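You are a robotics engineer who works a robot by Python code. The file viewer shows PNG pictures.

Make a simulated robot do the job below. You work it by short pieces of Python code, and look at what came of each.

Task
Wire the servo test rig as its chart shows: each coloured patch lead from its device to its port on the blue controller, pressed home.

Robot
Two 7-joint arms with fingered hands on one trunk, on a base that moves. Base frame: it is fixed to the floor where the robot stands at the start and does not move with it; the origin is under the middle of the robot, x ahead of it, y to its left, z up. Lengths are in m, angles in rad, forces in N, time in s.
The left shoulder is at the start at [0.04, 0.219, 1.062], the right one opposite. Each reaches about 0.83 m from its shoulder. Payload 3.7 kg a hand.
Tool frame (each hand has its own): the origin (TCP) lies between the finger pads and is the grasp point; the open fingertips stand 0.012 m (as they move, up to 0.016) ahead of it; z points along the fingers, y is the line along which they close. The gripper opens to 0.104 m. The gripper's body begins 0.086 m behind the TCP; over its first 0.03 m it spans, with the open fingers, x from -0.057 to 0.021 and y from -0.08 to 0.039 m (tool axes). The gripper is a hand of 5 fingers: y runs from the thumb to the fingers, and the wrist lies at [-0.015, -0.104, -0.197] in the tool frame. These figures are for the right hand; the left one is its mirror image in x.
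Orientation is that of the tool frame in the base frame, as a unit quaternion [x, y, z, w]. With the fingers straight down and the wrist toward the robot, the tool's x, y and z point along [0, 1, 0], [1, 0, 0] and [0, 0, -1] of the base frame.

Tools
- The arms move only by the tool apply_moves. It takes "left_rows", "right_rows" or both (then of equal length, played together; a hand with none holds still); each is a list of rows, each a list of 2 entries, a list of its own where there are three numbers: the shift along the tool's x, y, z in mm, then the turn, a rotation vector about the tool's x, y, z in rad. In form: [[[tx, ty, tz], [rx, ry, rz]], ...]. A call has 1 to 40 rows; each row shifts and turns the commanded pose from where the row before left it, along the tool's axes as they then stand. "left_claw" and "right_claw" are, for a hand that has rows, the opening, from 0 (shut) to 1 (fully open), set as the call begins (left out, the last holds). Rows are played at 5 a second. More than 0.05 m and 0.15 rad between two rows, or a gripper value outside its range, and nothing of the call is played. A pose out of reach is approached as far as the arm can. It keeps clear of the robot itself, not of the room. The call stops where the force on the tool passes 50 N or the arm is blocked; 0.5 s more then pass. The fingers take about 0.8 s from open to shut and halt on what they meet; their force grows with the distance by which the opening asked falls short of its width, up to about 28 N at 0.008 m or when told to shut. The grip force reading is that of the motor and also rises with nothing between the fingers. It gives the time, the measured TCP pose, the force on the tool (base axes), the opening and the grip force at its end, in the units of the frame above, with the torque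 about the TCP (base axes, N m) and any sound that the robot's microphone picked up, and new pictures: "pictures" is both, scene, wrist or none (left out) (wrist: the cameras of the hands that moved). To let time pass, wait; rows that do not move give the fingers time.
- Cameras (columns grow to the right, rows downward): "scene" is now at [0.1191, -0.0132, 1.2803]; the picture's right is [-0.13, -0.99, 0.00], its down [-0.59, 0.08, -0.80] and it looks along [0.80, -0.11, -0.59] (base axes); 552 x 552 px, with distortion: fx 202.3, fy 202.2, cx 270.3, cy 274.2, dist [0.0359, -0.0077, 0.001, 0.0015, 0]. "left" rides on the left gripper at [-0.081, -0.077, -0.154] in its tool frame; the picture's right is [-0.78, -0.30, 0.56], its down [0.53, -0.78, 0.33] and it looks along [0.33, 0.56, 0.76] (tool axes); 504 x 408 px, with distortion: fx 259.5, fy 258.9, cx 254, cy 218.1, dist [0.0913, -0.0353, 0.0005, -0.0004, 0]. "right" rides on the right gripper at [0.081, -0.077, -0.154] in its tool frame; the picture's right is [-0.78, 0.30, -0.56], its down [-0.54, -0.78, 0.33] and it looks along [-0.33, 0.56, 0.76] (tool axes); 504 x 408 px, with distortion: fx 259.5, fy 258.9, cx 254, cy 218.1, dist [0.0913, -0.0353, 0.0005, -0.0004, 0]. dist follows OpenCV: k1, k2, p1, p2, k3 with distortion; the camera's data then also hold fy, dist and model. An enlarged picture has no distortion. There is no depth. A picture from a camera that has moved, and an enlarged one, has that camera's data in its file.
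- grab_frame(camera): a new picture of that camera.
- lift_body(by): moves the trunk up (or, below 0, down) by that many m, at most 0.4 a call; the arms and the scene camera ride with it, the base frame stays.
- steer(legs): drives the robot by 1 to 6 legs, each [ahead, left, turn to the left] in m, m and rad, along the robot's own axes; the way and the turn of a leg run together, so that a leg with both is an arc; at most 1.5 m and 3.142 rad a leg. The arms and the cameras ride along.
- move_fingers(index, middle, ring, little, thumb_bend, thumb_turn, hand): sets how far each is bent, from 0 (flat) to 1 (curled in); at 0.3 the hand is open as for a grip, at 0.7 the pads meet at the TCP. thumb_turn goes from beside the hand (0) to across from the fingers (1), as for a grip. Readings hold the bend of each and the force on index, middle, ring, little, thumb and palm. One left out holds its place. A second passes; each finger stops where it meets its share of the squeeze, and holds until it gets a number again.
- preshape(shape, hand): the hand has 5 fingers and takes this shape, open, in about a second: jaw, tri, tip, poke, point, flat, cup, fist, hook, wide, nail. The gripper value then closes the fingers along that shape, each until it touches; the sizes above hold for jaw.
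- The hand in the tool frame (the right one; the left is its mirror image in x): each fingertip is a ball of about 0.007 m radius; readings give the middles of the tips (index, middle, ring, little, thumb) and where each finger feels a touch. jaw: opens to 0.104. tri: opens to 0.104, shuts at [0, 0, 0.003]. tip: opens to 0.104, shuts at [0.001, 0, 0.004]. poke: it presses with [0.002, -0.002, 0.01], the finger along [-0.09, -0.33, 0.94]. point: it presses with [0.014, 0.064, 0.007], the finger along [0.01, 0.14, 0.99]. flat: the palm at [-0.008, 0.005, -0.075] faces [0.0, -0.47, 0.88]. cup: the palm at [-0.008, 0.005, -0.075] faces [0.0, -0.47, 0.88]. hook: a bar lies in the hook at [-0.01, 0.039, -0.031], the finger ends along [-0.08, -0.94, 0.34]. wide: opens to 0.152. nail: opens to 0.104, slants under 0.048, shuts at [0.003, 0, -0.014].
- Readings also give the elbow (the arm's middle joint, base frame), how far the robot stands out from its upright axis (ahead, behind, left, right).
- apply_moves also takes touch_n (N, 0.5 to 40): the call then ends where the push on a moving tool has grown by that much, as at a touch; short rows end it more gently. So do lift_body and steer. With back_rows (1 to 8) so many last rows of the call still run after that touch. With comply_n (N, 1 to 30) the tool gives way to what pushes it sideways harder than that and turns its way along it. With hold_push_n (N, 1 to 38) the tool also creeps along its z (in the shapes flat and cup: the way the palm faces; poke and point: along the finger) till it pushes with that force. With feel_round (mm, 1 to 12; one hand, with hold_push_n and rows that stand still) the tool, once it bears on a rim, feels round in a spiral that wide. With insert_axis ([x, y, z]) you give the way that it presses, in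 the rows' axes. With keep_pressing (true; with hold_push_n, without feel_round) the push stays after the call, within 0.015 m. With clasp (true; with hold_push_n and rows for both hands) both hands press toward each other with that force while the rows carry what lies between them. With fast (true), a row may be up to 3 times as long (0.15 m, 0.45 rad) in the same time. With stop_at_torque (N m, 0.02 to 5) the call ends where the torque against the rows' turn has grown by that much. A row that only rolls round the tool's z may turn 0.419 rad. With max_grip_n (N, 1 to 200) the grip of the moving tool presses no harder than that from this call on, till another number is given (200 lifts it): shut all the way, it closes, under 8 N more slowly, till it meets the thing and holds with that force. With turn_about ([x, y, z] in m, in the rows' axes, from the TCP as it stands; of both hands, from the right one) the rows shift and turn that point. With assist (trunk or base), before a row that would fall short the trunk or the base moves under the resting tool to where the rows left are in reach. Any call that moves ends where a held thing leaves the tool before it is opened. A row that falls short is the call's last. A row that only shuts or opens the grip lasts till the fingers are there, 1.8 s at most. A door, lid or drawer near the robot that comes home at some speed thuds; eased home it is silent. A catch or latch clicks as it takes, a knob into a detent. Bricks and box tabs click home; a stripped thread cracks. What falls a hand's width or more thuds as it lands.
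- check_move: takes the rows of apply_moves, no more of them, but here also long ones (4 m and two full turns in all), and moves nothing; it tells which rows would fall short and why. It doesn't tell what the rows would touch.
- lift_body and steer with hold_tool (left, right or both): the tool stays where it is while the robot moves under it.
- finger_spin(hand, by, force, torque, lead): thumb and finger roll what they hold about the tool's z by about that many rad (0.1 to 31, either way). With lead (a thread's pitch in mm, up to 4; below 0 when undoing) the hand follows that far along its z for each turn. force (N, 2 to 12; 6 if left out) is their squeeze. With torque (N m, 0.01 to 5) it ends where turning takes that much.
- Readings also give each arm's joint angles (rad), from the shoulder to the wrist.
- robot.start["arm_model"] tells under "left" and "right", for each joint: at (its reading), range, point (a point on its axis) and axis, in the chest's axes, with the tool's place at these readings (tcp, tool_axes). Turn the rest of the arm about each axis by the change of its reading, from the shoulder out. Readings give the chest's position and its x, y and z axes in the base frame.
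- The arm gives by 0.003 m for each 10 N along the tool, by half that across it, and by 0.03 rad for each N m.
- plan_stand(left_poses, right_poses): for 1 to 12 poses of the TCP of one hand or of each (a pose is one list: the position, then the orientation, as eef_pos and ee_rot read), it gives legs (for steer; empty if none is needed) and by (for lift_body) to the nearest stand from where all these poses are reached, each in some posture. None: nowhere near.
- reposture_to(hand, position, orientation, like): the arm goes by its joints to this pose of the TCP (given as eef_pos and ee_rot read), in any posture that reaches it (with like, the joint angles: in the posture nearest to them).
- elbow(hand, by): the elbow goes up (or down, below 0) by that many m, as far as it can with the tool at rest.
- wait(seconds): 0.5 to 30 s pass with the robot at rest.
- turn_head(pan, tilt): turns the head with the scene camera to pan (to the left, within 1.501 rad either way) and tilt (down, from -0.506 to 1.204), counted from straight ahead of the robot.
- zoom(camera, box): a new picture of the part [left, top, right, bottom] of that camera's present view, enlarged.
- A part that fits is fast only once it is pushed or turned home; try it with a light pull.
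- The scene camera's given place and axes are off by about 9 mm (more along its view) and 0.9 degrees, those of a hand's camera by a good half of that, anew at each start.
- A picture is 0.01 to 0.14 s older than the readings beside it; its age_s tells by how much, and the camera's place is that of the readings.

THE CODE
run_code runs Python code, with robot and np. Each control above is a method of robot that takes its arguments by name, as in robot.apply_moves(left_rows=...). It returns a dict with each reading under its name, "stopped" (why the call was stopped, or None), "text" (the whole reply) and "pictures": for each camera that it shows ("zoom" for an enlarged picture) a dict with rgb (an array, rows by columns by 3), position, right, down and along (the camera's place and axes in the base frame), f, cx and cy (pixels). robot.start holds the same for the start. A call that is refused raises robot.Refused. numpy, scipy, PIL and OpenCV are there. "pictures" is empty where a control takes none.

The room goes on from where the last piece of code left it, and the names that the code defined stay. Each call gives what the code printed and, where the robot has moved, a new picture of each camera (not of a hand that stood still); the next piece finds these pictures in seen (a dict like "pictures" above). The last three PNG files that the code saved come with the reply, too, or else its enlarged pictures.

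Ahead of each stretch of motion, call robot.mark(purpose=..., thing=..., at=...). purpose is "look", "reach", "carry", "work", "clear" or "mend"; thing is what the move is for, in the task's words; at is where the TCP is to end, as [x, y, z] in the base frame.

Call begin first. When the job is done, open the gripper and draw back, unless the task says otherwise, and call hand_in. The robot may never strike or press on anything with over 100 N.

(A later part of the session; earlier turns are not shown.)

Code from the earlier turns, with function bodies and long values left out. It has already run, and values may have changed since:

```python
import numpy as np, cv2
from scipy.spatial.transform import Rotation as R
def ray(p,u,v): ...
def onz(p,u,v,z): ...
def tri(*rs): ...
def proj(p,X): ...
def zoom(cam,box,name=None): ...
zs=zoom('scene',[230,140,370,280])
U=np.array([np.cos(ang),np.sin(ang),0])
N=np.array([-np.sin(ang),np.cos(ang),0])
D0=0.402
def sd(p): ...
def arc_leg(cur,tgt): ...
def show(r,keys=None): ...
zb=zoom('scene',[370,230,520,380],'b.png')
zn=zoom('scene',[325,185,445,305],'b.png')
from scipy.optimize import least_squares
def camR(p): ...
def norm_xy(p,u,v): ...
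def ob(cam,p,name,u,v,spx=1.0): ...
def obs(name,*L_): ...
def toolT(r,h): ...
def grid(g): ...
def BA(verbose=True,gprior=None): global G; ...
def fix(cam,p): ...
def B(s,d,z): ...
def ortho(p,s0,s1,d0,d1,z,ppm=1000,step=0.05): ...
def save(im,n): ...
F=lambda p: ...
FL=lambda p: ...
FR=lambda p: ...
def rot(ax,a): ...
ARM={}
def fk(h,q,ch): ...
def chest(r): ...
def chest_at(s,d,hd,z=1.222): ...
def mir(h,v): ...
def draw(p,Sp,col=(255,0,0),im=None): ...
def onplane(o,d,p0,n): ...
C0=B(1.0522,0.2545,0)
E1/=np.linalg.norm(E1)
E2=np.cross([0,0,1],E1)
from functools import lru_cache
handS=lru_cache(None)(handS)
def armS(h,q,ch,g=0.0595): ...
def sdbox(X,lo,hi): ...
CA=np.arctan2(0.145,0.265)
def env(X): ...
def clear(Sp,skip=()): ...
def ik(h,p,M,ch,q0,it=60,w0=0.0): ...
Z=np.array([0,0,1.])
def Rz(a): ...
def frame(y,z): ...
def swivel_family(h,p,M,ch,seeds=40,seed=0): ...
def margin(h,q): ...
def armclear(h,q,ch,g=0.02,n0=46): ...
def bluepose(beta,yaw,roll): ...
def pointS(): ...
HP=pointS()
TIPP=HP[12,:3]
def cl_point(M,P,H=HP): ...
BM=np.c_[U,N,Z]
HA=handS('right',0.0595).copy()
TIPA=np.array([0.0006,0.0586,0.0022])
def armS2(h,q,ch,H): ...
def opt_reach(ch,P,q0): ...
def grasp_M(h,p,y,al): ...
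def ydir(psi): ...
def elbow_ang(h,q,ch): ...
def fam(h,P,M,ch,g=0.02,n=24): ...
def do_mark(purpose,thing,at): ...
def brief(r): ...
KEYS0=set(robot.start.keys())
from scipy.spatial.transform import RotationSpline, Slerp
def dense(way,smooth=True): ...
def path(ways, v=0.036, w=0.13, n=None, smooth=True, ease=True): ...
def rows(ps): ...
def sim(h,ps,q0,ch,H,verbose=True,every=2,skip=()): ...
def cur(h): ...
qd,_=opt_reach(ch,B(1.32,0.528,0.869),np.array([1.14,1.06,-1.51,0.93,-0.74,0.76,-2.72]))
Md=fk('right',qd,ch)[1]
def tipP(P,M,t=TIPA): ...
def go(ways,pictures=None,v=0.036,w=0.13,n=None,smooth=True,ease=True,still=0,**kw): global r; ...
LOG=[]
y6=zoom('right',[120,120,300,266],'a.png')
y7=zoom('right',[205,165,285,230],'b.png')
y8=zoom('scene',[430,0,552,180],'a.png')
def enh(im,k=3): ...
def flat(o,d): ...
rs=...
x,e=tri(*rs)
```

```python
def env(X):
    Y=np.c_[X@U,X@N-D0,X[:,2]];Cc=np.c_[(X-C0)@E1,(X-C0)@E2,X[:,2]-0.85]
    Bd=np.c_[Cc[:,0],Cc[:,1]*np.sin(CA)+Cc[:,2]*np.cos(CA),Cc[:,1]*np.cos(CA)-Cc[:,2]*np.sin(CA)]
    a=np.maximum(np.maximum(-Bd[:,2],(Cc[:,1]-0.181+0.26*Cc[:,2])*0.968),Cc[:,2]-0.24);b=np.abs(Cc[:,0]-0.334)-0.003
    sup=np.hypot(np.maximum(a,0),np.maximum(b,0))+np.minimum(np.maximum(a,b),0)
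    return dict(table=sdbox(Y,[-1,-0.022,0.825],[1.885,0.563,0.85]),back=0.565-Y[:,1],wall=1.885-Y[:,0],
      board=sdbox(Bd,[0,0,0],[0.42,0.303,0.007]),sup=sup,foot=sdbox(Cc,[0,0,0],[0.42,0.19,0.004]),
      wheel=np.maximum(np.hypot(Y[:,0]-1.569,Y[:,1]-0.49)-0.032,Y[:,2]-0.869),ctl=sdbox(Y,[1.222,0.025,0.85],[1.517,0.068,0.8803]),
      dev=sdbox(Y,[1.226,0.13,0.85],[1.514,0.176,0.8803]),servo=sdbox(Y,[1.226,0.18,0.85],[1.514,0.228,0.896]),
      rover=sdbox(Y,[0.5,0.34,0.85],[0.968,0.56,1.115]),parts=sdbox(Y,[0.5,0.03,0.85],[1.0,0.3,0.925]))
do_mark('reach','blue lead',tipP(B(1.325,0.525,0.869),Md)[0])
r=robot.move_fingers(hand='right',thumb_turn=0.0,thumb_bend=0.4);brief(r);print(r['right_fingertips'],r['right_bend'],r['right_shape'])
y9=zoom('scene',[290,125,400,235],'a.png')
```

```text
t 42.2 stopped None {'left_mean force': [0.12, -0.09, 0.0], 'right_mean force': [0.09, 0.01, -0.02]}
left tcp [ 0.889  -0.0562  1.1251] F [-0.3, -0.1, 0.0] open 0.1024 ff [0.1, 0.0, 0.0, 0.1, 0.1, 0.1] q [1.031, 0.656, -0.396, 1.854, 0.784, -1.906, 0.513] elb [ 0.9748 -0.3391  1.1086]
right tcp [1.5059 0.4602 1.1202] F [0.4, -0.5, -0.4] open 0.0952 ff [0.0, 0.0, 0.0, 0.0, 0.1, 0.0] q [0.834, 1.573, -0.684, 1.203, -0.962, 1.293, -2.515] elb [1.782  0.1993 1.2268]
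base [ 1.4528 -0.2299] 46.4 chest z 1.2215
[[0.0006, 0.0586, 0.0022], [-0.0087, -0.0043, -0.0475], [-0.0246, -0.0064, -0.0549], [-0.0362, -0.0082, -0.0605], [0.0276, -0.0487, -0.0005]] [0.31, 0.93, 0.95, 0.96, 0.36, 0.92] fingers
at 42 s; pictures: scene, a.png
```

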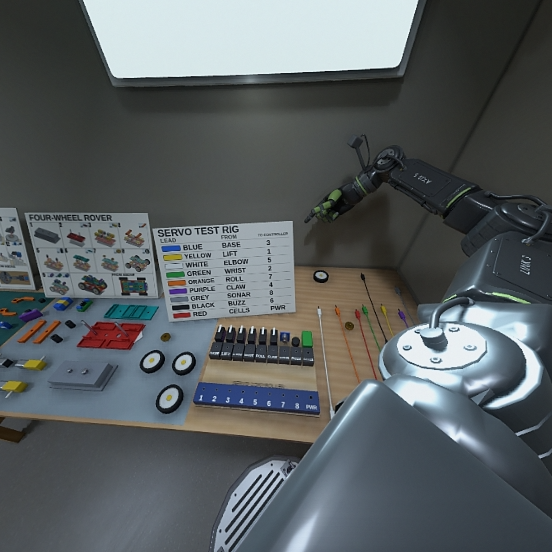

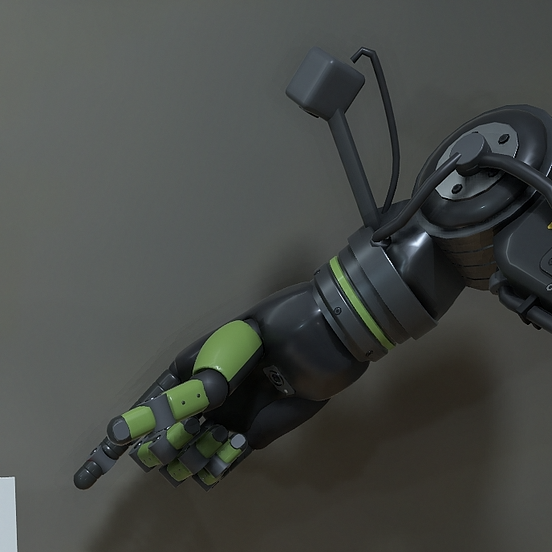

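```python
g=robot.grab_frame(camera='right');print(g['text'])
save(g['pictures']['right']['rgb'],'a.png')
```

```text
taken
at 42 s; pictures: a.png
```

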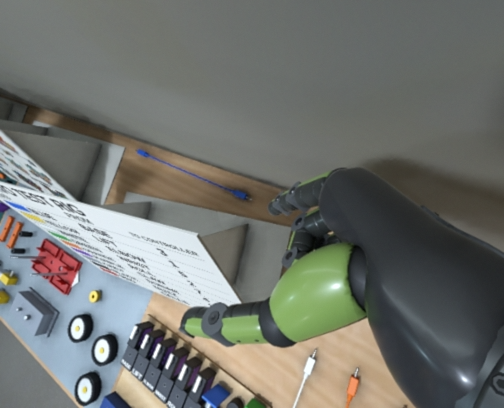

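```python
HC=handS('right',0.0595).copy()
HC[:8,:3]=np.linspace([0.0276,-0.0487,-0.0005],[0.002,-0.042,-0.05],8)
def opt_reach(ch,P,q0,H,tip,want=0.03):
    def cl(q):
        Sp,p,M,pts=armS2('right',q,ch,H);E=env(Sp[:,:3]);E['table'][12:17]=1;E['foot'][12:17]=1
        return np.concatenate([E[k]-Sp[:,3] for k in('table','back','board','sup','wheel','foot')]),p+M@tip
    def res(q):
        c,t_=cl(q);rg_=ARM['right']['rng']
        return np.r_[(t_-P)*30,np.maximum(0,want-c)**2*50,0.1*np.maximum(0,0.25-(q-rg_[:,0])),0.1*np.maximum(0,0.25-(rg_[:,1]-q)),0.1*max(0,0.6-q[3]),0.05*max(0,0.4-abs(q[5])),0.0003*(elbow_ang('right',q,ch)-92)]
    s_=least_squares(res,q0,max_nfev=60);return s_.x,s_.cost
ch=chest(r);PA=B(1.324,0.525,0.869)
for nm,H,tip in(('now',HC,TIPA),('point',HP,TIPP),('aside',HA,TIPA)):
  for q0 in(qd,qd+[0,0,0,0,0,0,0.5],qd+[0,0,0,0,0.4,0,0]):
    q,c=opt_reach(ch,PA,q0,H,tip);Sp,p,M,pts=armS2('right',q,ch,H)
    print(nm,round(c,5),np.round(q,2),'wr',sd(pts[5]),'y',BM.T@M[:,1],'z',BM.T@M[:,2],clear(Sp,['table','foot']))
```

```text
now 0.0017 [ 1.05  1.15 -1.47  1.08 -0.6   0.56 -2.18] wr [1.5181 0.4593 1.0262] y [ 0.0014  0.631  -0.7758] z [-0.949  -0.2436 -0.2   ] {'back': (0.0037, 47), 'board': (0.0191, 65), 'sup': (0.009, 8)}
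now 0.0017 [ 1.04  1.15 -1.46  1.08 -0.61  0.56 -2.18] wr [1.5181 0.4593 1.0261] y [ 0.0014  0.631  -0.7758] z [-0.949  -0.2436 -0.1999] {'back': (0.0036, 47), 'board': (0.019, 65), 'sup': (0.009, 8)}
now 0.0017 [ 1.05  1.15 -1.47  1.08 -0.6   0.56 -2.18] wr [1.5181 0.4593 1.0262] y [ 0.0015  0.6309 -0.7758] z [-0.949  -0.2436 -0.2   ] {'back': (0.0037, 47), 'board': (0.0191, 65), 'sup': (0.009, 8)}
point 0.00176 [ 0.62  0.93 -0.46  0.9  -1.39  1.02 -2.9 ] wr [1.5295 0.4846 1.0252] y [-0.4035  0.8541 -0.328 ] z [-0.5937 -0.5172 -0.6165] {'back': (0.0111, 33), 'board': (0.0158, 47), 'sup': (0.0091, 1)}
point 0.00176 [ 0.62  0.93 -0.46  0.9  -1.39  1.02 -2.9 ] wr [1.5295 0.4846 1.0252] y [-0.4035  0.8541 -0.328 ] z [-0.5937 -0.5172 -0.6165] {'back': (0.0111, 33), 'board': (0.0158, 47), 'sup': (0.0091, 1)}
point 0.00176 [ 0.62  0.93 -0.46  0.9  -1.39  1.02 -2.9 ] wr [1.5295 0.4846 1.0252] y [-0.4035  0.8541 -0.328 ] z [-0.5937 -0.5172 -0.6165] {'back': (0.0111, 33), 'board': (0.0158, 47), 'sup': (0.0091, 1)}
aside 0.00034 [ 1.    1.15 -1.4   1.08 -0.72  0.57 -2.72] wr [1.5188 0.4604 1.0257] y [-0.2001  0.8806 -0.4294] z [-0.7647 -0.4143 -0.4935] {'back': (0.0161, 18), 'board': (0.0189, 65), 'sup': (0.0175, 26)}
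aside 0.00034 [ 1.15  1.14 -1.62  1.06 -0.56  0.57 -2.48] wr [1.5162 0.4635 1.0301] y [-0.0726  0.7717 -0.6318] z [-0.8653 -0.3637 -0.345 ] {'back': (0.0172, 18), 'board': (0.0182, 65), 'sup': (0.0173, 31)}
aside 0.00034 [ 1.15  1.14 -1.62  1.06 -0.56  0.57 -2.48] wr [1.5162 0.4635 1.0301] y [-0.0726  0.7717 -0.6318] z [-0.8653 -0.3637 -0.345 ] {'back': (0.0172, 18), 'board': (0.0182, 65), 'sup': (0.0173, 31)}
at 42 s; pictures: none, as the robot has not moved
```

```python
r=robot.move_fingers(hand='right',thumb_turn=0.0,thumb_bend=0.75);print(r['right_finger forces'],r['right_fingertips'],r['right_bend'],r['right_shape'])
y9=zoom('scene',[290,155,370,235],'a.png')
g=robot.grab_frame(camera='right');save(g['pictures']['right']['rgb'],'b.png')
```

```text
[0.0, 0.0, 0.0, 0.0, 0.0, 0.0] [[0.0006, 0.0586, 0.0022], [-0.0087, -0.0043, -0.0475], [-0.0246, -0.0064, -0.0549], [-0.0362, -0.0082, -0.0605], [0.037, 0.0003, -0.0043]] [0.31, 0.93, 0.95, 0.96, 0.81, 0.75] fingers
at 43 s; pictures: scene, right, a.png, b.png
```

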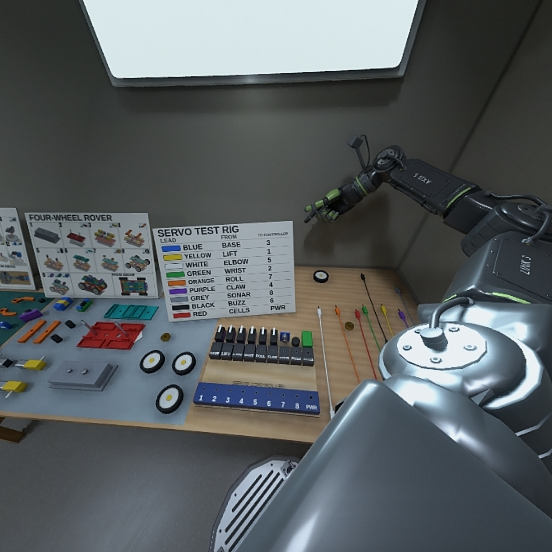

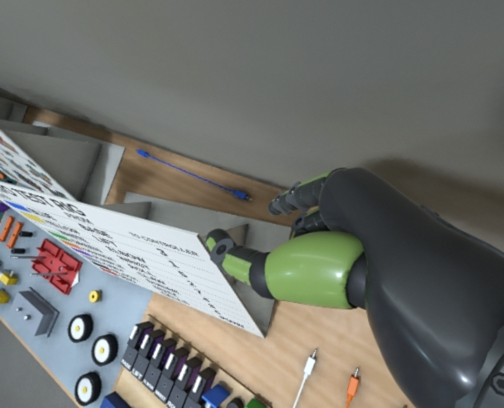

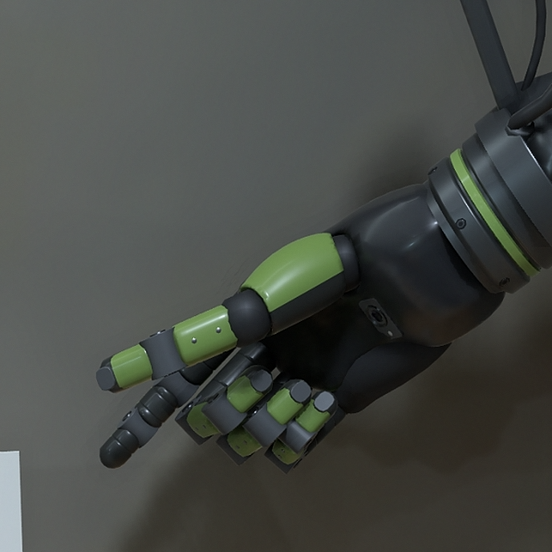

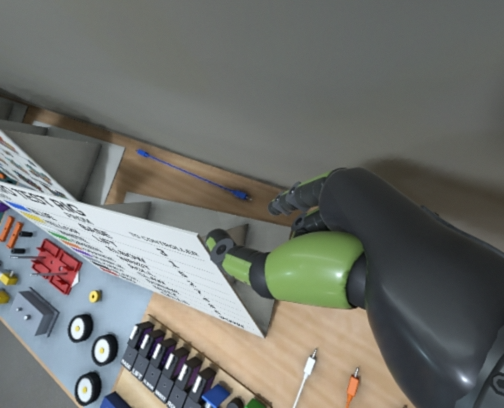

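```python
HC=handS('right',0.0595).copy()
HC[:4,:3]=np.linspace([0.037,0,-0.004],[0.031,-0.012,-0.022],4);HC[4:8,:3]=np.linspace([0.031,-0.012,-0.022],[0.018,-0.02,-0.05],4);HC[8:12,:3]=np.linspace([0.018,-0.02,-0.05],[0.004,-0.025,-0.09],4)
ch=chest(r);p0,M=cur('right')
im=draw(F(y9),np.c_[HC[:,:3]@M.T+p0,HC[:,3]]);save(cv2.resize(im,None,fx=1.6,fy=1.6),'a.png')
for q0 in(qd,qd+[0,0,0,0,0,0,0.5]):
    q,c=opt_reach(ch,PA,q0,HC,TIPA);Sp,p,M,pts=armS2('right',q,ch,HC)
    print(round(c,5),np.round(q,2),'wr',sd(pts[5]),'y',BM.T@M[:,1],'z',BM.T@M[:,2],clear(Sp,['foot']))
Md2=M;qd2=q
way=[cur('right'),tipP(B(1.47,0.517,0.98),Md2),tipP(B(1.42,0.523,0.915),Md2),tipP(B(1.36,0.525,0.895),Md2),tipP(B(1.324,0.525,0.88),Md2)]
ps=path({'right':way})['right'];qs=sim('right',ps,r['right_joint angles'],ch,HC,every=1,skip=['foot'])
```

```text
0.00035 [ 1.15  1.14 -1.61  1.06 -0.56  0.58 -2.47] wr [1.5162 0.4637 1.0302] y [-0.0696  0.7673 -0.6375] z [-0.8679 -0.3616 -0.3406] {'table': (0.0108, 12), 'back': (0.0172, 18), 'board': (0.0182, 65), 'sup': (0.0172, 31)}
0.00035 [ 1.15  1.14 -1.61  1.06 -0.56  0.58 -2.47] wr [1.5162 0.4637 1.0302] y [-0.0696  0.7673 -0.6375] z [-0.8679 -0.3616 -0.3406] {'table': (0.0108, 12), 'back': (0.0172, 18), 'board': (0.0182, 65), 'sup': (0.0172, 31)}
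0 [1.506 0.46  1.12 ] [ 0.83  1.57 -0.68  1.2  -0.96  1.29 -2.51] el [1.78 0.2  1.22] 83  {'back': (0.0261, 22), 'wall': (0.0499, 55), 'board': (0.0427, 0)}
1 [1.505 0.462 1.109] [ 0.8   1.59 -0.72  1.21 -0.91  1.24 -2.51] el [1.78 0.2  1.23] 86  {'back': (0.0254, 22), 'wall': (0.0475, 55), 'board': (0.0368, 0)}
2 [1.501 0.465 1.086] [ 0.75  1.6  -0.78  1.23 -0.82  1.13 -2.5 ] el [1.79 0.19 1.23] 92  {'back': (0.0245, 22), 'wall': (0.045, 55), 'board': (0.0294, 0)}
3 [1.492 0.468 1.055] [ 0.69  1.6  -0.85  1.26 -0.73  1.   -2.47] el [1.79 0.19 1.23] 98  {'back': (0.0245, 22), 'wall': (0.0453, 55), 'board': (0.0346, 0)}
4 [1.48  0.472 1.026] [ 0.65  1.58 -0.9   1.28 -0.66  0.88 -2.44] el [1.78 0.2  1.22] 102  {'back': (0.025, 18), 'wall': (0.0481, 55), 'board': (0.0457, 2)}
5 [1.466 0.474 0.998] [ 0.63  1.53 -0.92  1.26 -0.66  0.82 -2.43] el [1.78 0.2  1.2 ] 103  {'back': (0.0233, 18)}
6 [1.448 0.477 0.972] [ 0.63  1.45 -0.93  1.23 -0.7   0.79 -2.43] el [1.76 0.21 1.18] 101  {'back': (0.0209, 18)}
7 [1.423 0.479 0.951] [ 0.66  1.37 -0.94  1.19 -0.77  0.76 -2.4 ] el [1.75 0.22 1.17] 98  {'back': (0.019, 18), 'wheel': (0.0464, 35)}
8 [1.393 0.48  0.941] [ 0.71  1.29 -0.96  1.17 -0.87  0.74 -2.33] el [1.73 0.22 1.15] 95  {'table': (0.0448, 12), 'back': (0.0177, 18), 'sup': (0.0435, 0), 'wheel': (0.0411, 33)}
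9 [1.363 0.481 0.931] [ 0.76  1.22 -0.99  1.15 -0.95  0.72 -2.27] el [1.71 0.23 1.14] 92  {'table': (0.0354, 12), 'back': (0.0172, 18), 'board': (0.038, 47), 'sup': (0.0339, 3)}
10 [1.341 0.481 0.922] [ 0.79  1.16 -1.01  1.12 -0.99  0.7  -2.24] el [1.7  0.24 1.13] 90  {'table': (0.0263, 12), 'back': (0.0172, 18), 'board': (0.024, 65), 'sup': (0.0251, 26)}
11 [1.33  0.481 0.918] [ 0.8   1.13 -1.02  1.1  -1.01  0.7  -2.23] el [1.69 0.24 1.12] 89  {'table': (0.0217, 12), 'back': (0.0172, 18), 'board': (0.0146, 65), 'sup': (0.0188, 31)}
at 43 s; pictures: a.png
```

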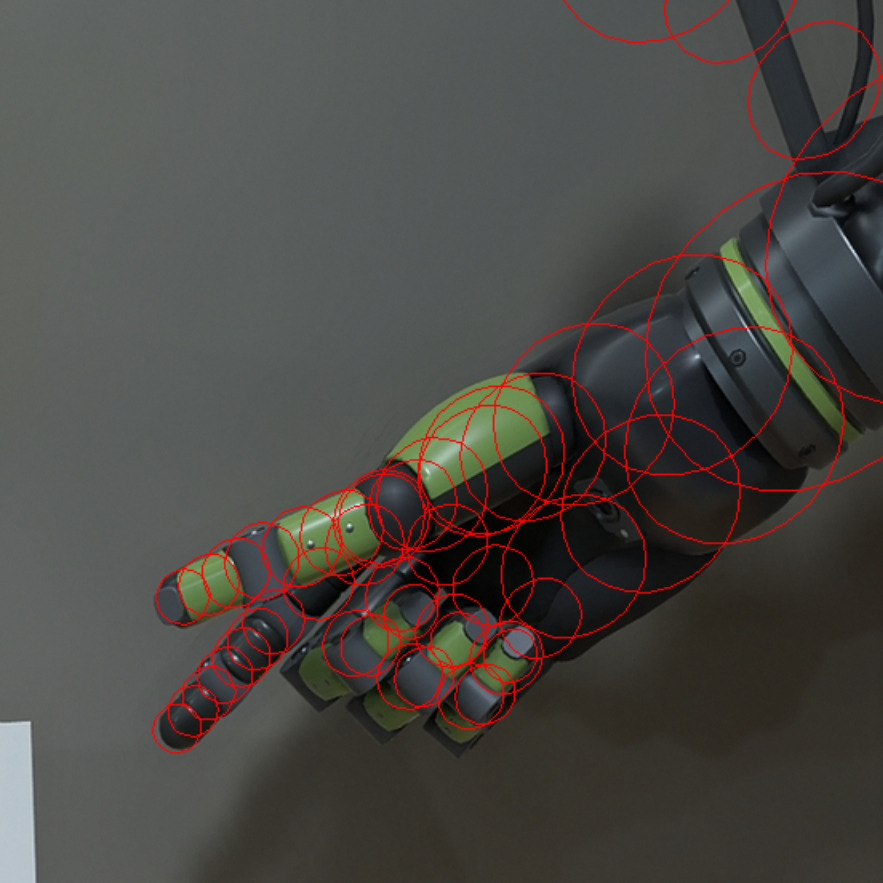

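```python
wy=[tipP(B(1.47,0.517,0.98),Md2),tipP(B(1.42,0.523,0.915),Md2),tipP(B(1.345,0.525,0.888),Md2)]
go({'right':wy},v=0.025);brief(r)
p,M=cur('right');print('tip',sd(p+M@r['right_fingertips'][0]),elbow_ang('right',r['right_joint angles'],chest(r)))
w1=zoom('right',[200,140,320,237],'a.png')
```

```text
right off by [ 0.0028  0.0006 -0.001 ] 0.006
t 47.3 stopped None {"right joints allow a turn about the tool's z of": [1.047, -0.524]}
left tcp [ 0.8889 -0.0561  1.1251] F [0.7, -0.5, -0.1] open 0.1024 ff [0.0, 0.0, 0.0, 0.1, 0.0, 0.1] q [1.031, 0.656, -0.396, 1.857, 0.784, -1.908, 0.515] elb [ 0.9748 -0.3391  1.1086]
right tcp [1.3541 0.4811 0.9247] F [-0.1, 0.1, 0.0] open 0.0812 ff [0.0, 0.1, 0.0, 0.0, 0.0, 0.0] q [0.754, 1.187, -0.962, 1.129, -0.983, 0.726, -2.262] elb [1.7061 0.2334 1.1323]
base [ 1.4528 -0.2299] 46.4 chest z 1.2211
tip [1.3477 0.5256 0.887 ] 89.933796587452
at 47 s; pictures: scene, right, a.png
```

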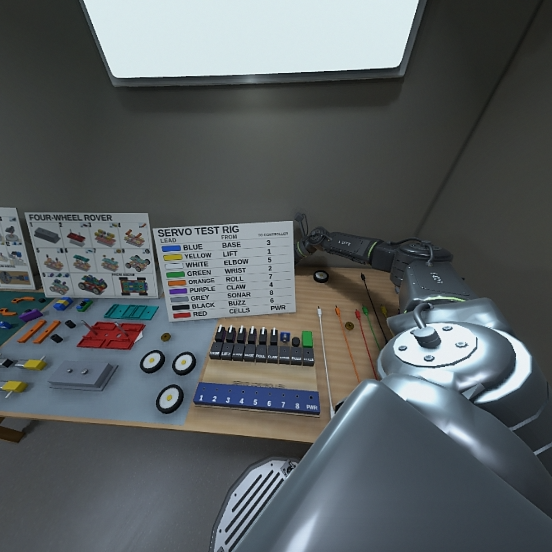

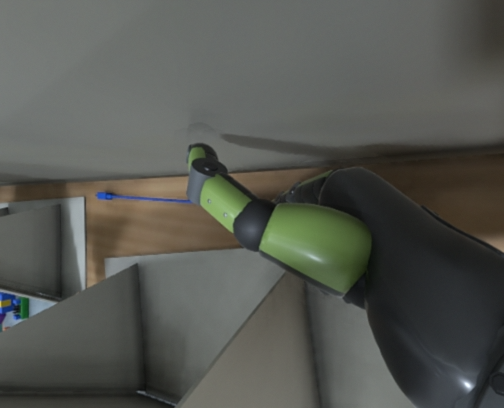

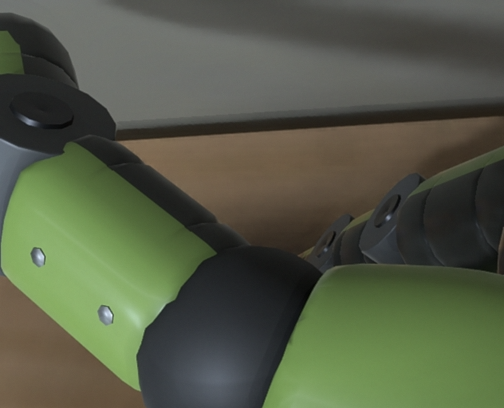

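```python
print(r['right_fingertips'],r['right_bend']);print([sd(p+M@t) for t in r['right_fingertips']])
w2=zoom('right',[90,140,230,253],'a.png')
print('cable now',[sd(onz(FR(w2),*q,0.853)) for q in[(55,203),(200,210),(345,220)]])
save(ortho(FR(seen['right']),1.0,1.5,0.35,0.65,0.853,2000),'b.png')
```

```text
[[0.0006, 0.0586, 0.0022], [-0.0087, -0.0043, -0.0475], [-0.0246, -0.0064, -0.0549], [-0.0362, -0.0082, -0.0605], [0.075, 0.0182, -0.0427]] [0.31, 0.93, 0.95, 0.96, 0.83, 0.22]
[array([1.3477, 0.5256, 0.887 ]), array([1.3998, 0.4907, 0.9377]), array([1.4143, 0.4834, 0.9306]), array([1.425 , 0.4779, 0.9257]), array([1.3525, 0.5503, 0.9794])]
cable now [array([1.025 , 0.5364, 0.853 ]), array([1.1286, 0.533 , 0.853 ]), array([1.2082, 0.5294, 0.853 ])]
at 47 s; pictures: a.png, b.png
```

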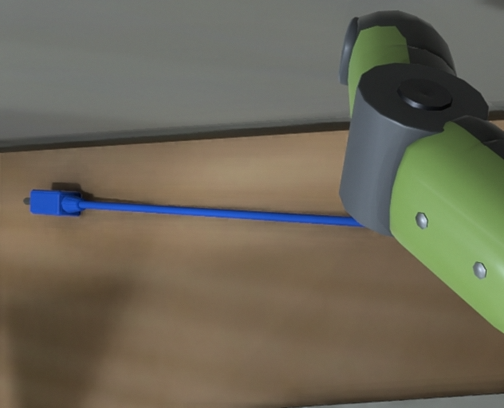

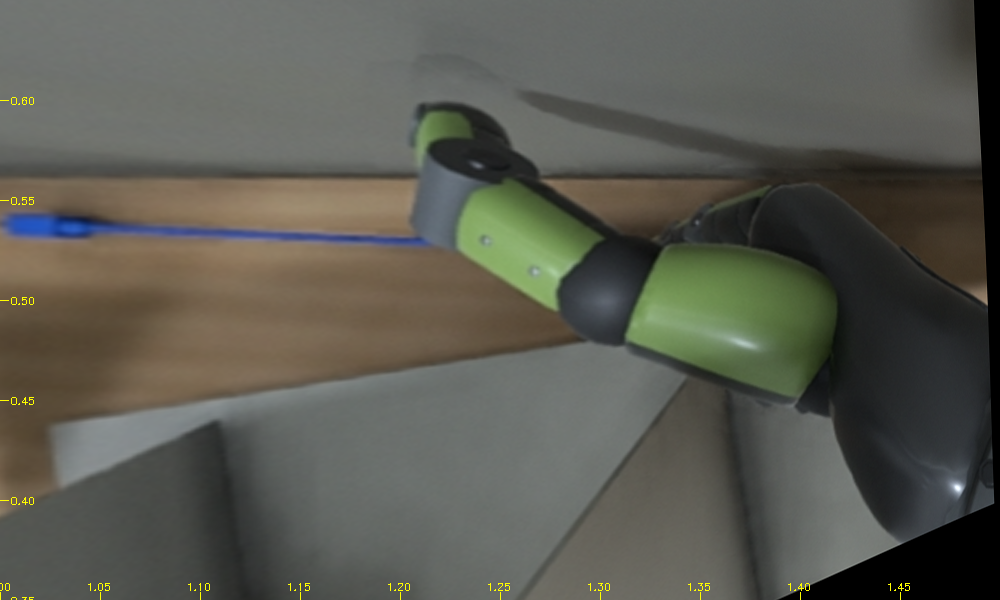

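```python
r=robot.move_fingers(hand='right',thumb_turn=0.72,thumb_bend=0.75);print(r['right_fingertips'][4],r['right_bend'])
go({'right':[tipP(B(1.322,0.5252,0.876),Md2)]},v=0.012);brief(r)
p,M=cur('right');print([sd(p+M@t) for t in r['right_fingertips']],r['right_bend'])
w1=zoom('right',[220,160,320,241],'a.png')
```

```text
[0.0322, 0.0042, -0.0068] [0.31, 0.93, 0.95, 0.96, 0.83, 0.77]
right off by [-0.0017  0.0001  0.0017] 0.002
t 50.1 stopped None {"right joints allow a turn about the tool's z of": [0.873, -0.524]}
left tcp [ 0.8889 -0.0562  1.1251] F [-0.2, 0.3, 0.3] open 0.1024 ff [0.1, 0.1, 0.1, 0.1, 0.1, 0.1] q [1.028, 0.658, -0.396, 1.859, 0.784, -1.906, 0.515] elb [ 0.9766 -0.3377  1.1075]
right tcp [1.3266 0.4809 0.9154] F [0.1, -0.4, 1.1] open 0.0481 ff [0.0, 0.1, 0.0, 0.0, 0.1, 0.0] q [0.813, 1.126, -1.031, 1.098, -1.011, 0.688, -2.225] elb [1.6805 0.2375 1.127 ]
base [ 1.4528 -0.2299] 46.4 chest z 1.2227
[array([1.3204, 0.5253, 0.8776]), array([1.3724, 0.4902, 0.9284]), array([1.3868, 0.4828, 0.9213]), array([1.3975, 0.4773, 0.9163]), array([1.3166, 0.5036, 0.9376])] [0.31, 0.93, 0.95, 0.96, 0.82, 0.78]
at 50 s; pictures: scene, right, a.png
```

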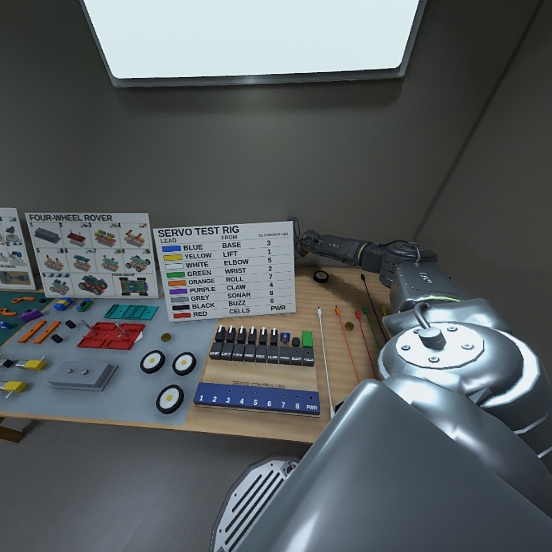

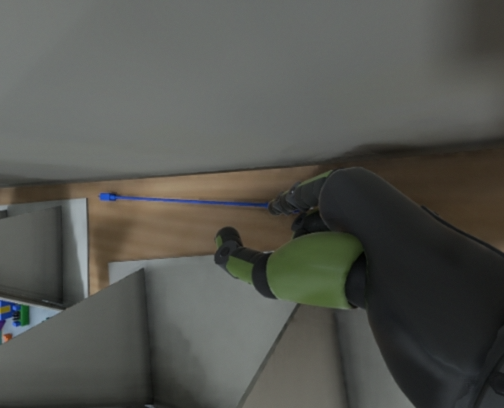

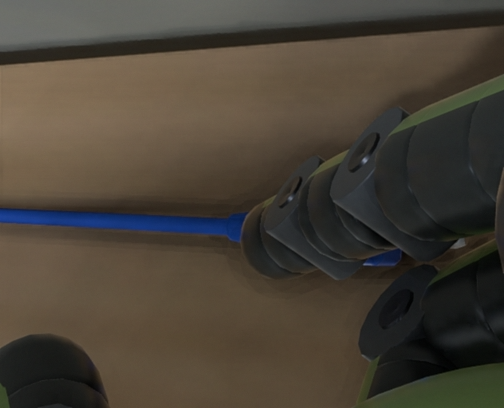

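```python
PW,PH,PL,PIN,SR=0.012,0.012,0.026,0.014,0.010
def plug_lines(c,pd,y):
    y=y-pd*(pd@y);y=y/np.linalg.norm(y);e=np.cross(y,pd);L_=[]
    V={(i,j,k):c+pd*PL/2*i+y*PW/2*j+e*PH/2*k for i in(-1,1) for j in(-1,1) for k in(-1,1)}
    for a in V:
        for m in range(3):
            if a[m]==-1: b=list(a);b[m]=1;L_.append((V[a],V[tuple(b)]))
    L_+=[(c+pd*PL/2,c+pd*(PL/2+PIN)),(c-pd*PL/2,c-pd*(PL/2+SR))];return L_
def draw_plug(p,c,pd,y,im=None,col=(255,255,0)):
    im=np.ascontiguousarray(p['rgb']).copy() if im is None else im
    for a,b in plug_lines(c,pd,y):
        uv=np.round(proj(p,np.array([a,b]))*16).astype(int);cv2.line(im,tuple(uv[0].tolist()),tuple(uv[1].tolist()),col,1,cv2.LINE_AA,4)
    return im
c=B(1.3205,0.5255,0.856)
im=draw_plug(FR(w1),c,U-0.04*N,N);im=draw(FR(w1),[np.r_[p+M@r['right_fingertips'][0],0.007]],im=im)
im2=draw_plug(FR(y7),c,U-0.04*N,N)
save(np.hstack([im,im2]),'a.png')
print(tri(ray(FR(w1),232,226),ray(FR(y7),180,169)),sd(tri(ray(FR(w1),232,226),ray(FR(y7),180,169))[0]))
```

```text
(array([ 1.5976, -0.0851,  0.8583]), [np.float64(0.000397576512484901), np.float64(0.0003975765124852468)]) [1.3032 0.5259 0.8583]
at 50 s; pictures: a.png
```

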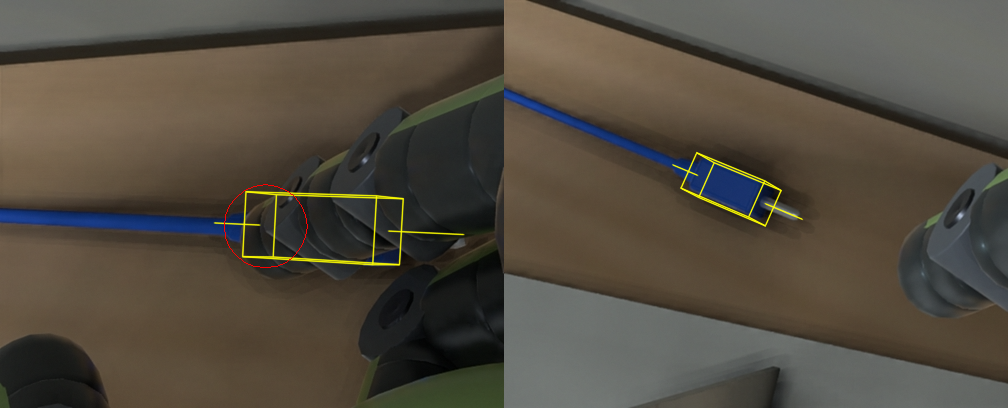

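```python
def rel(h,dv,n,pictures=None,still=0,extra=None,**kw):
    # straight shift dv (base axes) in n rows
    global r
    p,M=cur(h);t=[float(x) for x in 1000*(M.T@np.array(dv))/n]
    rw=[[t,[0,0,0]]]*n+[[[0,0,0],[0,0,0]]]*still
    if extra is not None: rw=[[[float(x) for x in 1000*(M.T@np.array(e))],[0,0,0]] for e in extra]+rw
    if pictures: kw['pictures']=pictures
    r=robot.apply_moves(**{h+'_rows':rw},**kw);LOG.append(r);return r
def st(h):
    p,M=cur(h);print('t',r['time'],h,'pinch',sd(p+M@[0,0,0.003]),'F',BM.T@r[h+'_contact_force'],'ff',r[h+'_finger forces'],'open',r[h+'_opening'],'grip',r[h+'_gripper_force'],'stop',r['stopped'],{k:v for k,v in r.items() if k not in KEYS0 and 'allow a turn' not in k and not k.startswith('left' if h=='right' else 'right')})
do_mark('reach','blue lead',tipP(B(1.3205,0.526,0.868),Md2)[0])
rel('right',-0.009*Z,9,extra=[0.001*N-0.003*Z],touch_n=1.5);st('right')
p,M=cur('right');print(sd(p+M@r['right_fingertips'][0]),r['right_fingertips'][0]);print(r['text'][-900:])
w1=zoom('right',[220,160,320,241],'a.png')
```

```text
t 52.3 right pinch [1.3258 0.4807 0.9068] F [0.3291 0.3895 0.8   ] ff [0.5, 0.0, 0.0, 0.0, 0.1, 0.0] open 0.0478 grip 0.9 stop stopped in row 9 (right hand): the force on the tool changed by as much as was asked; the commanded pose now lies on the row's line, as far along as the tool got {'right_touch': [[-0.0049, 0.0643, 0.006], None, None, None, None], 'stopped in row 9 (right hand)': "the force on the tool changed by as much as was asked; the commanded pose now lies on the row's line, as far along as the tool got"}
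[1.3224 0.5261 0.8699] [0.0006, 0.0586, 0.0022]
.78]
right_finger forces: [0.5, 0.0, 0.0, 0.0, 0.1, 0.0]
right_fingertips: [[0.0006, 0.0586, 0.0022], [-0.0087, -0.0043, -0.0475], [-0.0246, -0.0064, -0.0549], [-0.0362, -0.0082, -0.0605], [0.0323, 0.0039, -0.0071]]
right_touch: [[-0.0049, 0.0643, 0.006], -, -, -, -]
right_joint angles: [0.799, 1.11, -1.023, 1.073, -1.002, 0.688, -2.25]
right_elbow: [1.7138, -0.5457, 1.1183]
right joints allow a turn about the tool's z of: [0.873, -0.524]
trunk travel left (down, up): [-0.46, 0.011]
robot x, y, heading: [1.2441, -0.7697, 1.709]
stands out: [0.63, 0.297, 0.483, 0.604]
chest position: [1.245, -0.7671, 1.2228]
chest axes: [[-0.1322, 0.9912, -0.0025], [-0.9912, -0.1322, 0.0009], [0.0006, 0.0026, 1.0]]
head pan, tilt: [-0.723, 0.749]
stopped in row 9 (right hand): the force on the tool changed by as much as was asked; the commanded pose now lies on the row's line, as far along as the tool got
at 52 s; pictures: scene, right, a.png
```

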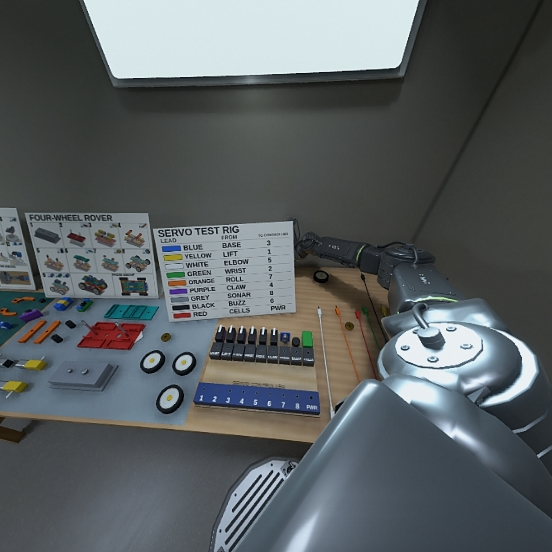

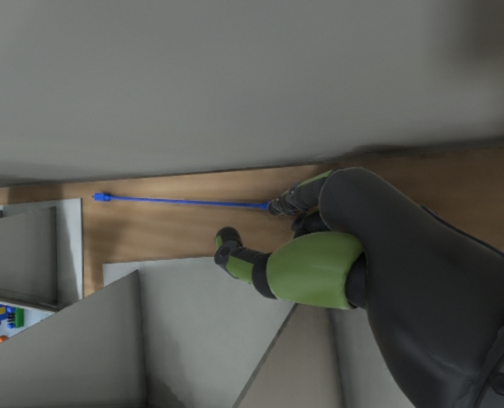

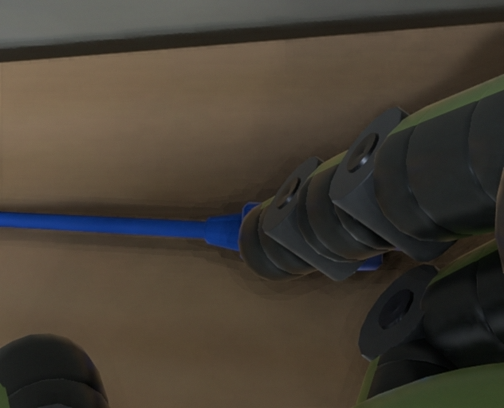

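```python
p,M=cur('right')
do_mark('work','blue lead',p+0.075*U-0.009*N)
dv=0.075*U-0.009*N
rw=[[[0,0,0],[0,0,0]]]*2+[[[float(x) for x in 1000*M.T@dv*k],[0,0,0]] for k in np.array([1,2,3,3,3,3,3,3,2,1])/24]
r=robot.apply_moves(right_rows=rw,hold_push_n=3,insert_axis=[float(x) for x in M.T@-Z]);st('right')
p,M=cur('right');print(sd(p+M@r['right_fingertips'][0]),r['right_fingertips'][0])
w1=zoom('right',[220,160,320,241],'a.png')
```

```text
t 55.2 right pinch [1.4004 0.4704 0.8946] F [-0.1547  0.5158 -0.4   ] ff [0.1, 0.0, 0.0, 0.0, 0.0, 0.0] open 0.048 grip 0.1 stop None {}
[1.397  0.5159 0.8577] [0.0006, 0.0586, 0.0022]
at 55 s; pictures: scene, right, a.png
```

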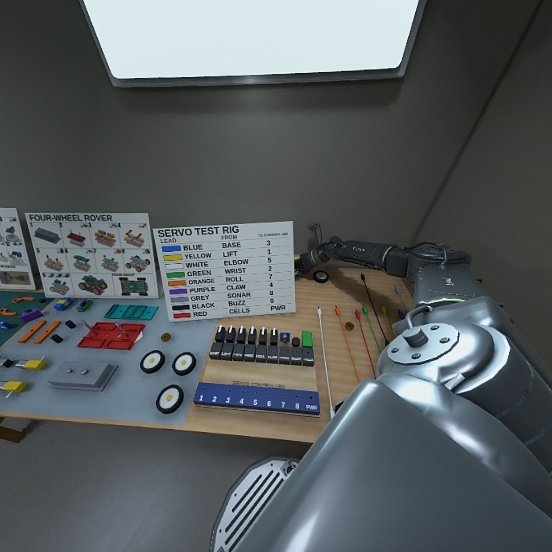

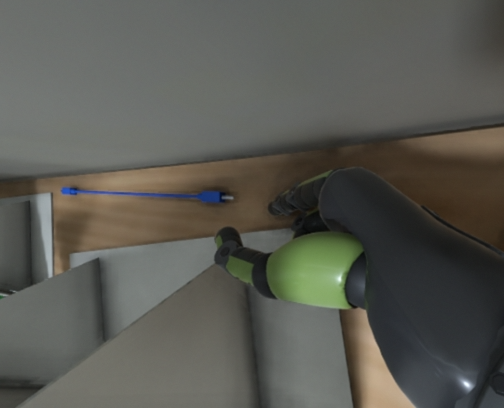

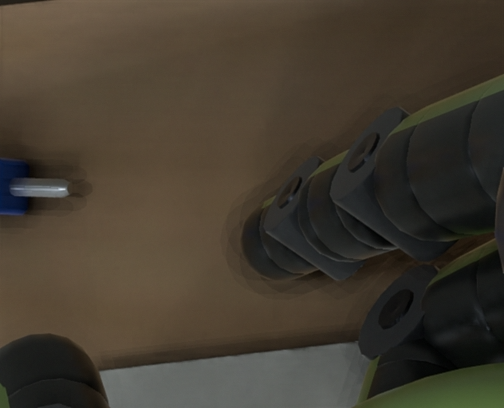

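```python
w3=zoom('right',[170,165,250,230]);c=B(1.3205,0.5255,0.856)
im=draw_plug(FR(w3),c,U-0.04*N,N);save(im,'a.png')
def handK(turn):
    H=handS('right',0.0595).copy();k=(0.77-turn)/0.55
    a=k*np.radians(50);base=np.array([0.004,-0.025,-0.09])
    tip=np.array([0.0322,0.0042,-0.0068])*(1-k)+np.array([0.075,0.0182,-0.0427])*k;tip=base+(tip-base)/np.linalg.norm(tip-base)*0.094
    ip=base+0.78*(tip-base)+[0,-0.007,0];mc=base+0.45*(tip-base)+[0,-0.006,0]
    H[:4,:3]=np.linspace(tip,ip,4);H[4:8,:3]=np.linspace(ip,mc,4);H[8:12,:3]=np.linspace(mc,base,4)
    return np.vstack([H,KN])
KN=np.array([[x+dx,y,z,0.004] for x,y,z in((-0.011,0.033,-0.027),(-0.029,0.031,-0.033),(-0.046,0.025,-0.046)) for dx in(-0.005,0.005)])
ch=chest(r);w4=zoom('scene',[280,205,400,325]);Sp=armS2('right',r['right_joint angles'],ch,handK(0.78))[0];Sp[:,:3]-=fk('right',r['right_joint angles'],ch)[0]-cur('right')[0]
save(cv2.resize(draw(F(w4),Sp[[44,45,46,47,66,67,68,69,70,71]]),None,fx=1.5,fy=1.5),'b.png')
def opt_hook(ch,P,q0,want,turn0=0.5):
    def cl(x):
        Sp,p,M,pts=armS2('right',x[:7],ch,handK(x[7]));E=env(Sp[:,:3]);E['table'][12:15]=1;E['foot'][12:15]=1
        return np.concatenate([E[k]-Sp[:,3] for k in('table','back','board','sup','wheel','foot')]),p+M@TIPA,M
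    def res(x):
        q=x[:7];c,t_,M=cl(x);rg_=ARM['right']['rng']
        return np.r_[(t_-P)*100,np.maximum(0,want-c)*60,np.maximum(0,0.15-(q-rg_[:,0])),np.maximum(0,0.15-(rg_[:,1]-q)),max(0,0.6-q[3]),0.5*max(0,0.3-abs(q[5])),0.003*(elbow_ang('right',q,ch)-92),0.5*(1+M[2,2]),3*max(0,0.2-x[7]),3*max(0,x[7]-0.8)]
    s_=least_squares(res,np.r_[q0,turn0],max_nfev=80);return s_.x,s_.cost
for want in(0.006,0.01):
  for dq in(0,-0.4,-0.6):
    x,c=opt_hook(ch,B(1.301,0.526,0.866),qd2+[0,0,0,0,0,0,dq],want);Sp,p,M,pts=armS2('right',x[:7],ch,handK(x[7]))
    print(want,round(c,4),np.round(x,2),'wr',sd(pts[5]),'y',BM.T@M[:,1],'z',BM.T@M[:,2],'down in tool',M.T@-Z,clear(Sp,['foot']))
```

```text
0.006 0.0147 [ 0.89  0.99 -1.01  0.91 -1.15  0.83 -2.88  0.5 ] wr [1.4889 0.4841 1.038 ] y [-0.396   0.8661 -0.3049] z [-0.5613 -0.4911 -0.6661] down in tool [-0.6807  0.3049  0.6661] {'table': (0.0078, 12), 'back': (0.0059, 33), 'board': (0.0059, 71), 'sup': (0.0226, 27)}
0.006 0.0147 [ 0.89  0.99 -1.01  0.91 -1.15  0.83 -2.88  0.5 ] wr [1.4889 0.4841 1.038 ] y [-0.396   0.8661 -0.3049] z [-0.5613 -0.4911 -0.6661] down in tool [-0.6807  0.3049  0.6661] {'table': (0.0078, 12), 'back': (0.0059, 33), 'board': (0.0059, 71), 'sup': (0.0226, 27)}
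0.006 0.0147 [ 0.89  0.99 -1.01  0.91 -1.15  0.83 -2.88  0.5 ] wr [1.4889 0.4841 1.038 ] y [-0.396   0.8661 -0.3049] z [-0.5613 -0.4911 -0.6661] down in tool [-0.6807  0.3049  0.6661] {'table': (0.0078, 12), 'back': (0.0059, 33), 'board': (0.0059, 71), 'sup': (0.0226, 27)}
0.01 0.0183 [ 0.78  0.99 -0.88  0.95 -1.15  0.78 -2.88  0.5 ] wr [1.4979 0.476  1.0254] y [-0.3806  0.8825 -0.2764] z [-0.6219 -0.4654 -0.6298] down in tool [-0.726   0.2764  0.6298] {'table': (0.0078, 12), 'back': (0.0099, 33), 'board': (0.0098, 71), 'sup': (0.019, 9)}
0.01 0.0183 [ 0.78  0.99 -0.88  0.95 -1.15  0.78 -2.88  0.5 ] wr [1.4979 0.476  1.0254] y [-0.3806  0.8825 -0.2764] z [-0.6219 -0.4654 -0.6298] down in tool [-0.726   0.2764  0.6298] {'table': (0.0078, 12), 'back': (0.0099, 33), 'board': (0.0098, 71), 'sup': (0.019, 9)}
0.01 0.0183 [ 0.78  0.99 -0.88  0.95 -1.15  0.78 -2.88  0.5 ] wr [1.4979 0.476  1.0254] y [-0.3806  0.8825 -0.2764] z [-0.6219 -0.4654 -0.6298] down in tool [-0.726   0.2764  0.6298] {'table': (0.0078, 12), 'back': (0.0099, 33), 'board': (0.0098, 71), 'sup': (0.019, 9)}
at 55 s; pictures: a.png, b.png
```

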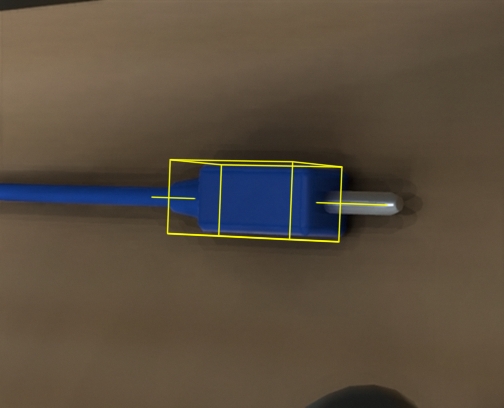

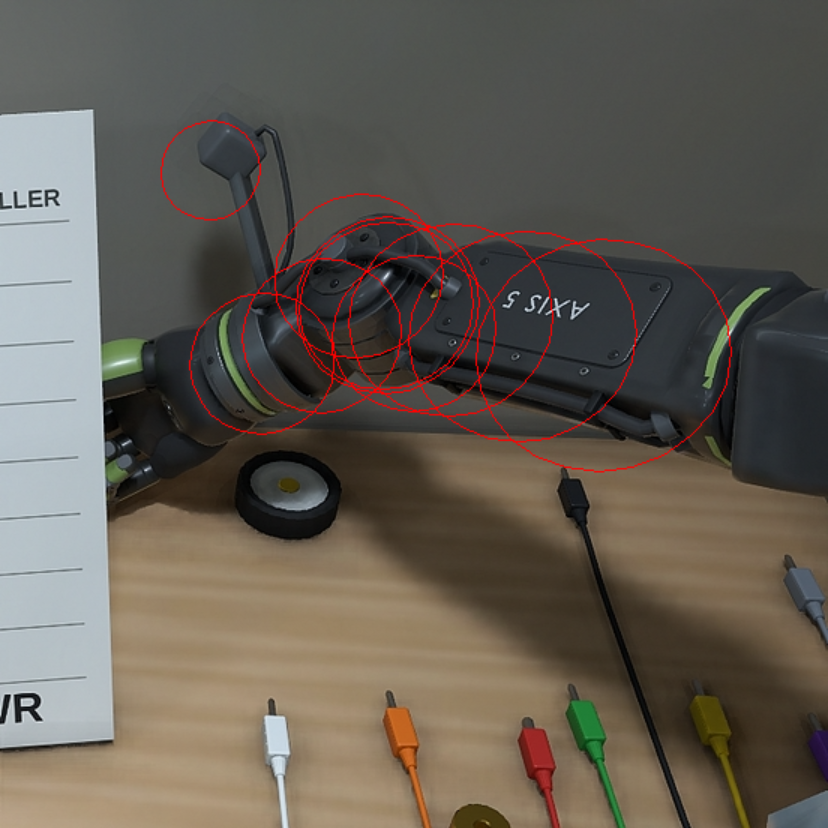

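```python
_h=handS
def handS(h,g=0.0595):
    H=_h(h,g).copy();H[47]=np.r_[mir(h,[0.087,-0.085,-0.166]),0.023];return H
handS=lru_cache(None)(handS)
x,c=opt_hook(ch,B(1.3035,0.5255,0.867),x[:7],0.0095);Sp,p,M,pts=armS2('right',x[:7],ch,handK(x[7]));print(x,clear(Sp),BM.T@M[:,2]);Mk=M
for turn in(0.78,0.65,0.5): print(turn,clear(armS2('right',x[:7],ch,handK(turn))[0]))
Mh=Slerp([0,1],R.from_matrix([cur('right')[1],Mk]))([0.75]).as_matrix()[0]
way=[cur('right'),tipP(B(1.375,0.52,0.88),Mh),tipP(B(1.335,0.5245,0.879),Mk),tipP(B(1.306,0.5255,0.876),Mk)]
ps=path({'right':way},v=0.016,w=0.08)['right'];qs=sim('right',ps,r['right_joint angles'],ch,handK(0.65),every=1,skip=['foot'])
print(robot.check_move(right_rows=rows(ps))['text'])
```

```text
[ 0.8542  1.0145 -1.0003  0.9394 -1.092   0.7887 -2.8704  0.5   ] {'table': (0.0088, 12), 'back': (0.0094, 33), 'board': (0.0094, 71), 'sup': (0.0205, 27), 'foot': (0.0273, 36)} [-0.6055 -0.4807 -0.6343]
0.78 {'table': (0.0088, 12), 'back': (0.0094, 33), 'board': (0.0094, 71), 'sup': (0.0127, 8), 'foot': (0.0273, 36)}
0.65 {'table': (0.0088, 12), 'back': (0.0094, 33), 'board': (0.0094, 71), 'sup': (0.017, 8), 'foot': (0.0273, 36)}
0.5 {'table': (0.0088, 12), 'back': (0.0094, 33), 'board': (0.0094, 71), 'sup': (0.0205, 27), 'foot': (0.0273, 36)}
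0 [1.403 0.472 0.896] [ 0.59  1.25 -0.92  1.13 -0.8   0.7  -2.45] el [1.73 0.22 1.13] 97  {'table': (-0.0006, 12), 'back': (0.0264, 18), 'sup': (0.0434, 0), 'wheel': (0.0153, 41)}
1 [1.403 0.471 0.897] [ 0.59  1.25 -0.92  1.13 -0.81  0.7  -2.46] el [1.73 0.22 1.13] 97  {'table': (0.0014, 12), 'back': (0.0258, 18), 'sup': (0.0425, 0), 'wheel': (0.0159, 41)}
2 [1.403 0.471 0.899] [ 0.6   1.25 -0.91  1.13 -0.82  0.71 -2.5 ] el [1.73 0.22 1.14] 96  {'table': (0.0052, 12), 'back': (0.0246, 18), 'sup': (0.0404, 0), 'wheel': (0.0173, 41)}
3 [1.402 0.47  0.901] [ 0.61  1.25 -0.91  1.12 -0.85  0.73 -2.56] el [1.73 0.22 1.14] 95  {'table': (0.0094, 12), 'back': (0.0231, 18), 'board': (0.0499, 47), 'sup': (0.0374, 0), 'wheel': (0.0216, 41)}
4 [1.401 0.47  0.902] [ 0.63  1.24 -0.9   1.12 -0.87  0.75 -2.61] el [1.72 0.22 1.14] 94  {'table': (0.013, 12), 'back': (0.0218, 18), 'board': (0.0418, 47), 'sup': (0.0341, 0), 'wheel': (0.026, 41)}
5 [1.4   0.47  0.903] [ 0.64  1.23 -0.9   1.11 -0.9   0.76 -2.66] el [1.72 0.23 1.13] 93  {'table': (0.0159, 12), 'back': (0.0206, 18), 'board': (0.0337, 47), 'sup': (0.0305, 0), 'wheel': (0.0301, 41)}
6 [1.398 0.47  0.903] [ 0.66  1.22 -0.9   1.1  -0.92  0.78 -2.72] el [1.72 0.23 1.13] 92  {'table': (0.0185, 12), 'back': (0.0197, 22), 'board': (0.0255, 47), 'sup': (0.0267, 0), 'wheel': (0.034, 41)}
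7 [1.395 0.47  0.903] [ 0.68  1.21 -0.89  1.09 -0.95  0.79 -2.77] el [1.72 0.23 1.13] 91  {'table': (0.0208, 12), 'back': (0.0189, 22), 'board': (0.017, 47), 'sup': (0.0229, 0), 'wheel': (0.0393, 41)}
8 [1.389 0.47  0.903] [ 0.7   1.19 -0.9   1.08 -0.98  0.8  -2.82] el [1.71 0.23 1.13] 90  {'table': (0.0223, 12), 'back': (0.0179, 22), 'board': (0.0069, 47), 'sup': (0.019, 1), 'wheel': (0.0491, 41)}
9 [1.375 0.473 0.9  ] [ 0.74  1.15 -0.91  1.05 -1.03  0.81 -2.84] el [1.7  0.23 1.12] 87  {'table': (0.0216, 12), 'back': (0.0147, 33), 'board': (-0.0011, 47), 'sup': (0.0152, 3)}
10 [1.36  0.474 0.898] [ 0.78  1.11 -0.92  1.02 -1.08  0.82 -2.87] el [1.68 0.24 1.12] 85  {'table': (0.0208, 12), 'back': (0.0107, 33), 'board': (-0.001, 47), 'sup': (0.0143, 3)}
11 [1.346 0.475 0.896] [ 0.81  1.07 -0.93  1.   -1.11  0.82 -2.85] el [1.67 0.24 1.12] 84  {'table': (0.0193, 12), 'back': (0.0097, 33), 'board': (0.0018, 47), 'sup': (0.017, 5)}
12 [1.335 0.475 0.895] [ 0.83  1.05 -0.94  0.99 -1.13  0.81 -2.84] el [1.66 0.24 1.11] 83  {'table': (0.0182, 12), 'back': (0.0094, 33), 'board': (0.0039, 47), 'sup': (0.0182, 8)}
13 [1.33  0.475 0.895] [ 0.84  1.04 -0.95  0.98 -1.14  0.81 -2.83] el [1.66 0.24 1.11] 83  {'table': (0.0178, 12), 'back': (0.0093, 33), 'board': (0.0049, 47), 'sup': (0.0189, 8)}
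every row is in reach
right fingertips at the last pose, as now bent (base frame): [[1.599, -0.087, 0.879], [1.626, -0.148, 0.922], [1.641, -0.157, 0.916], [1.652, -0.162, 0.912], [1.574, -0.124, 0.923]]
at 55 s; pictures: scene
```

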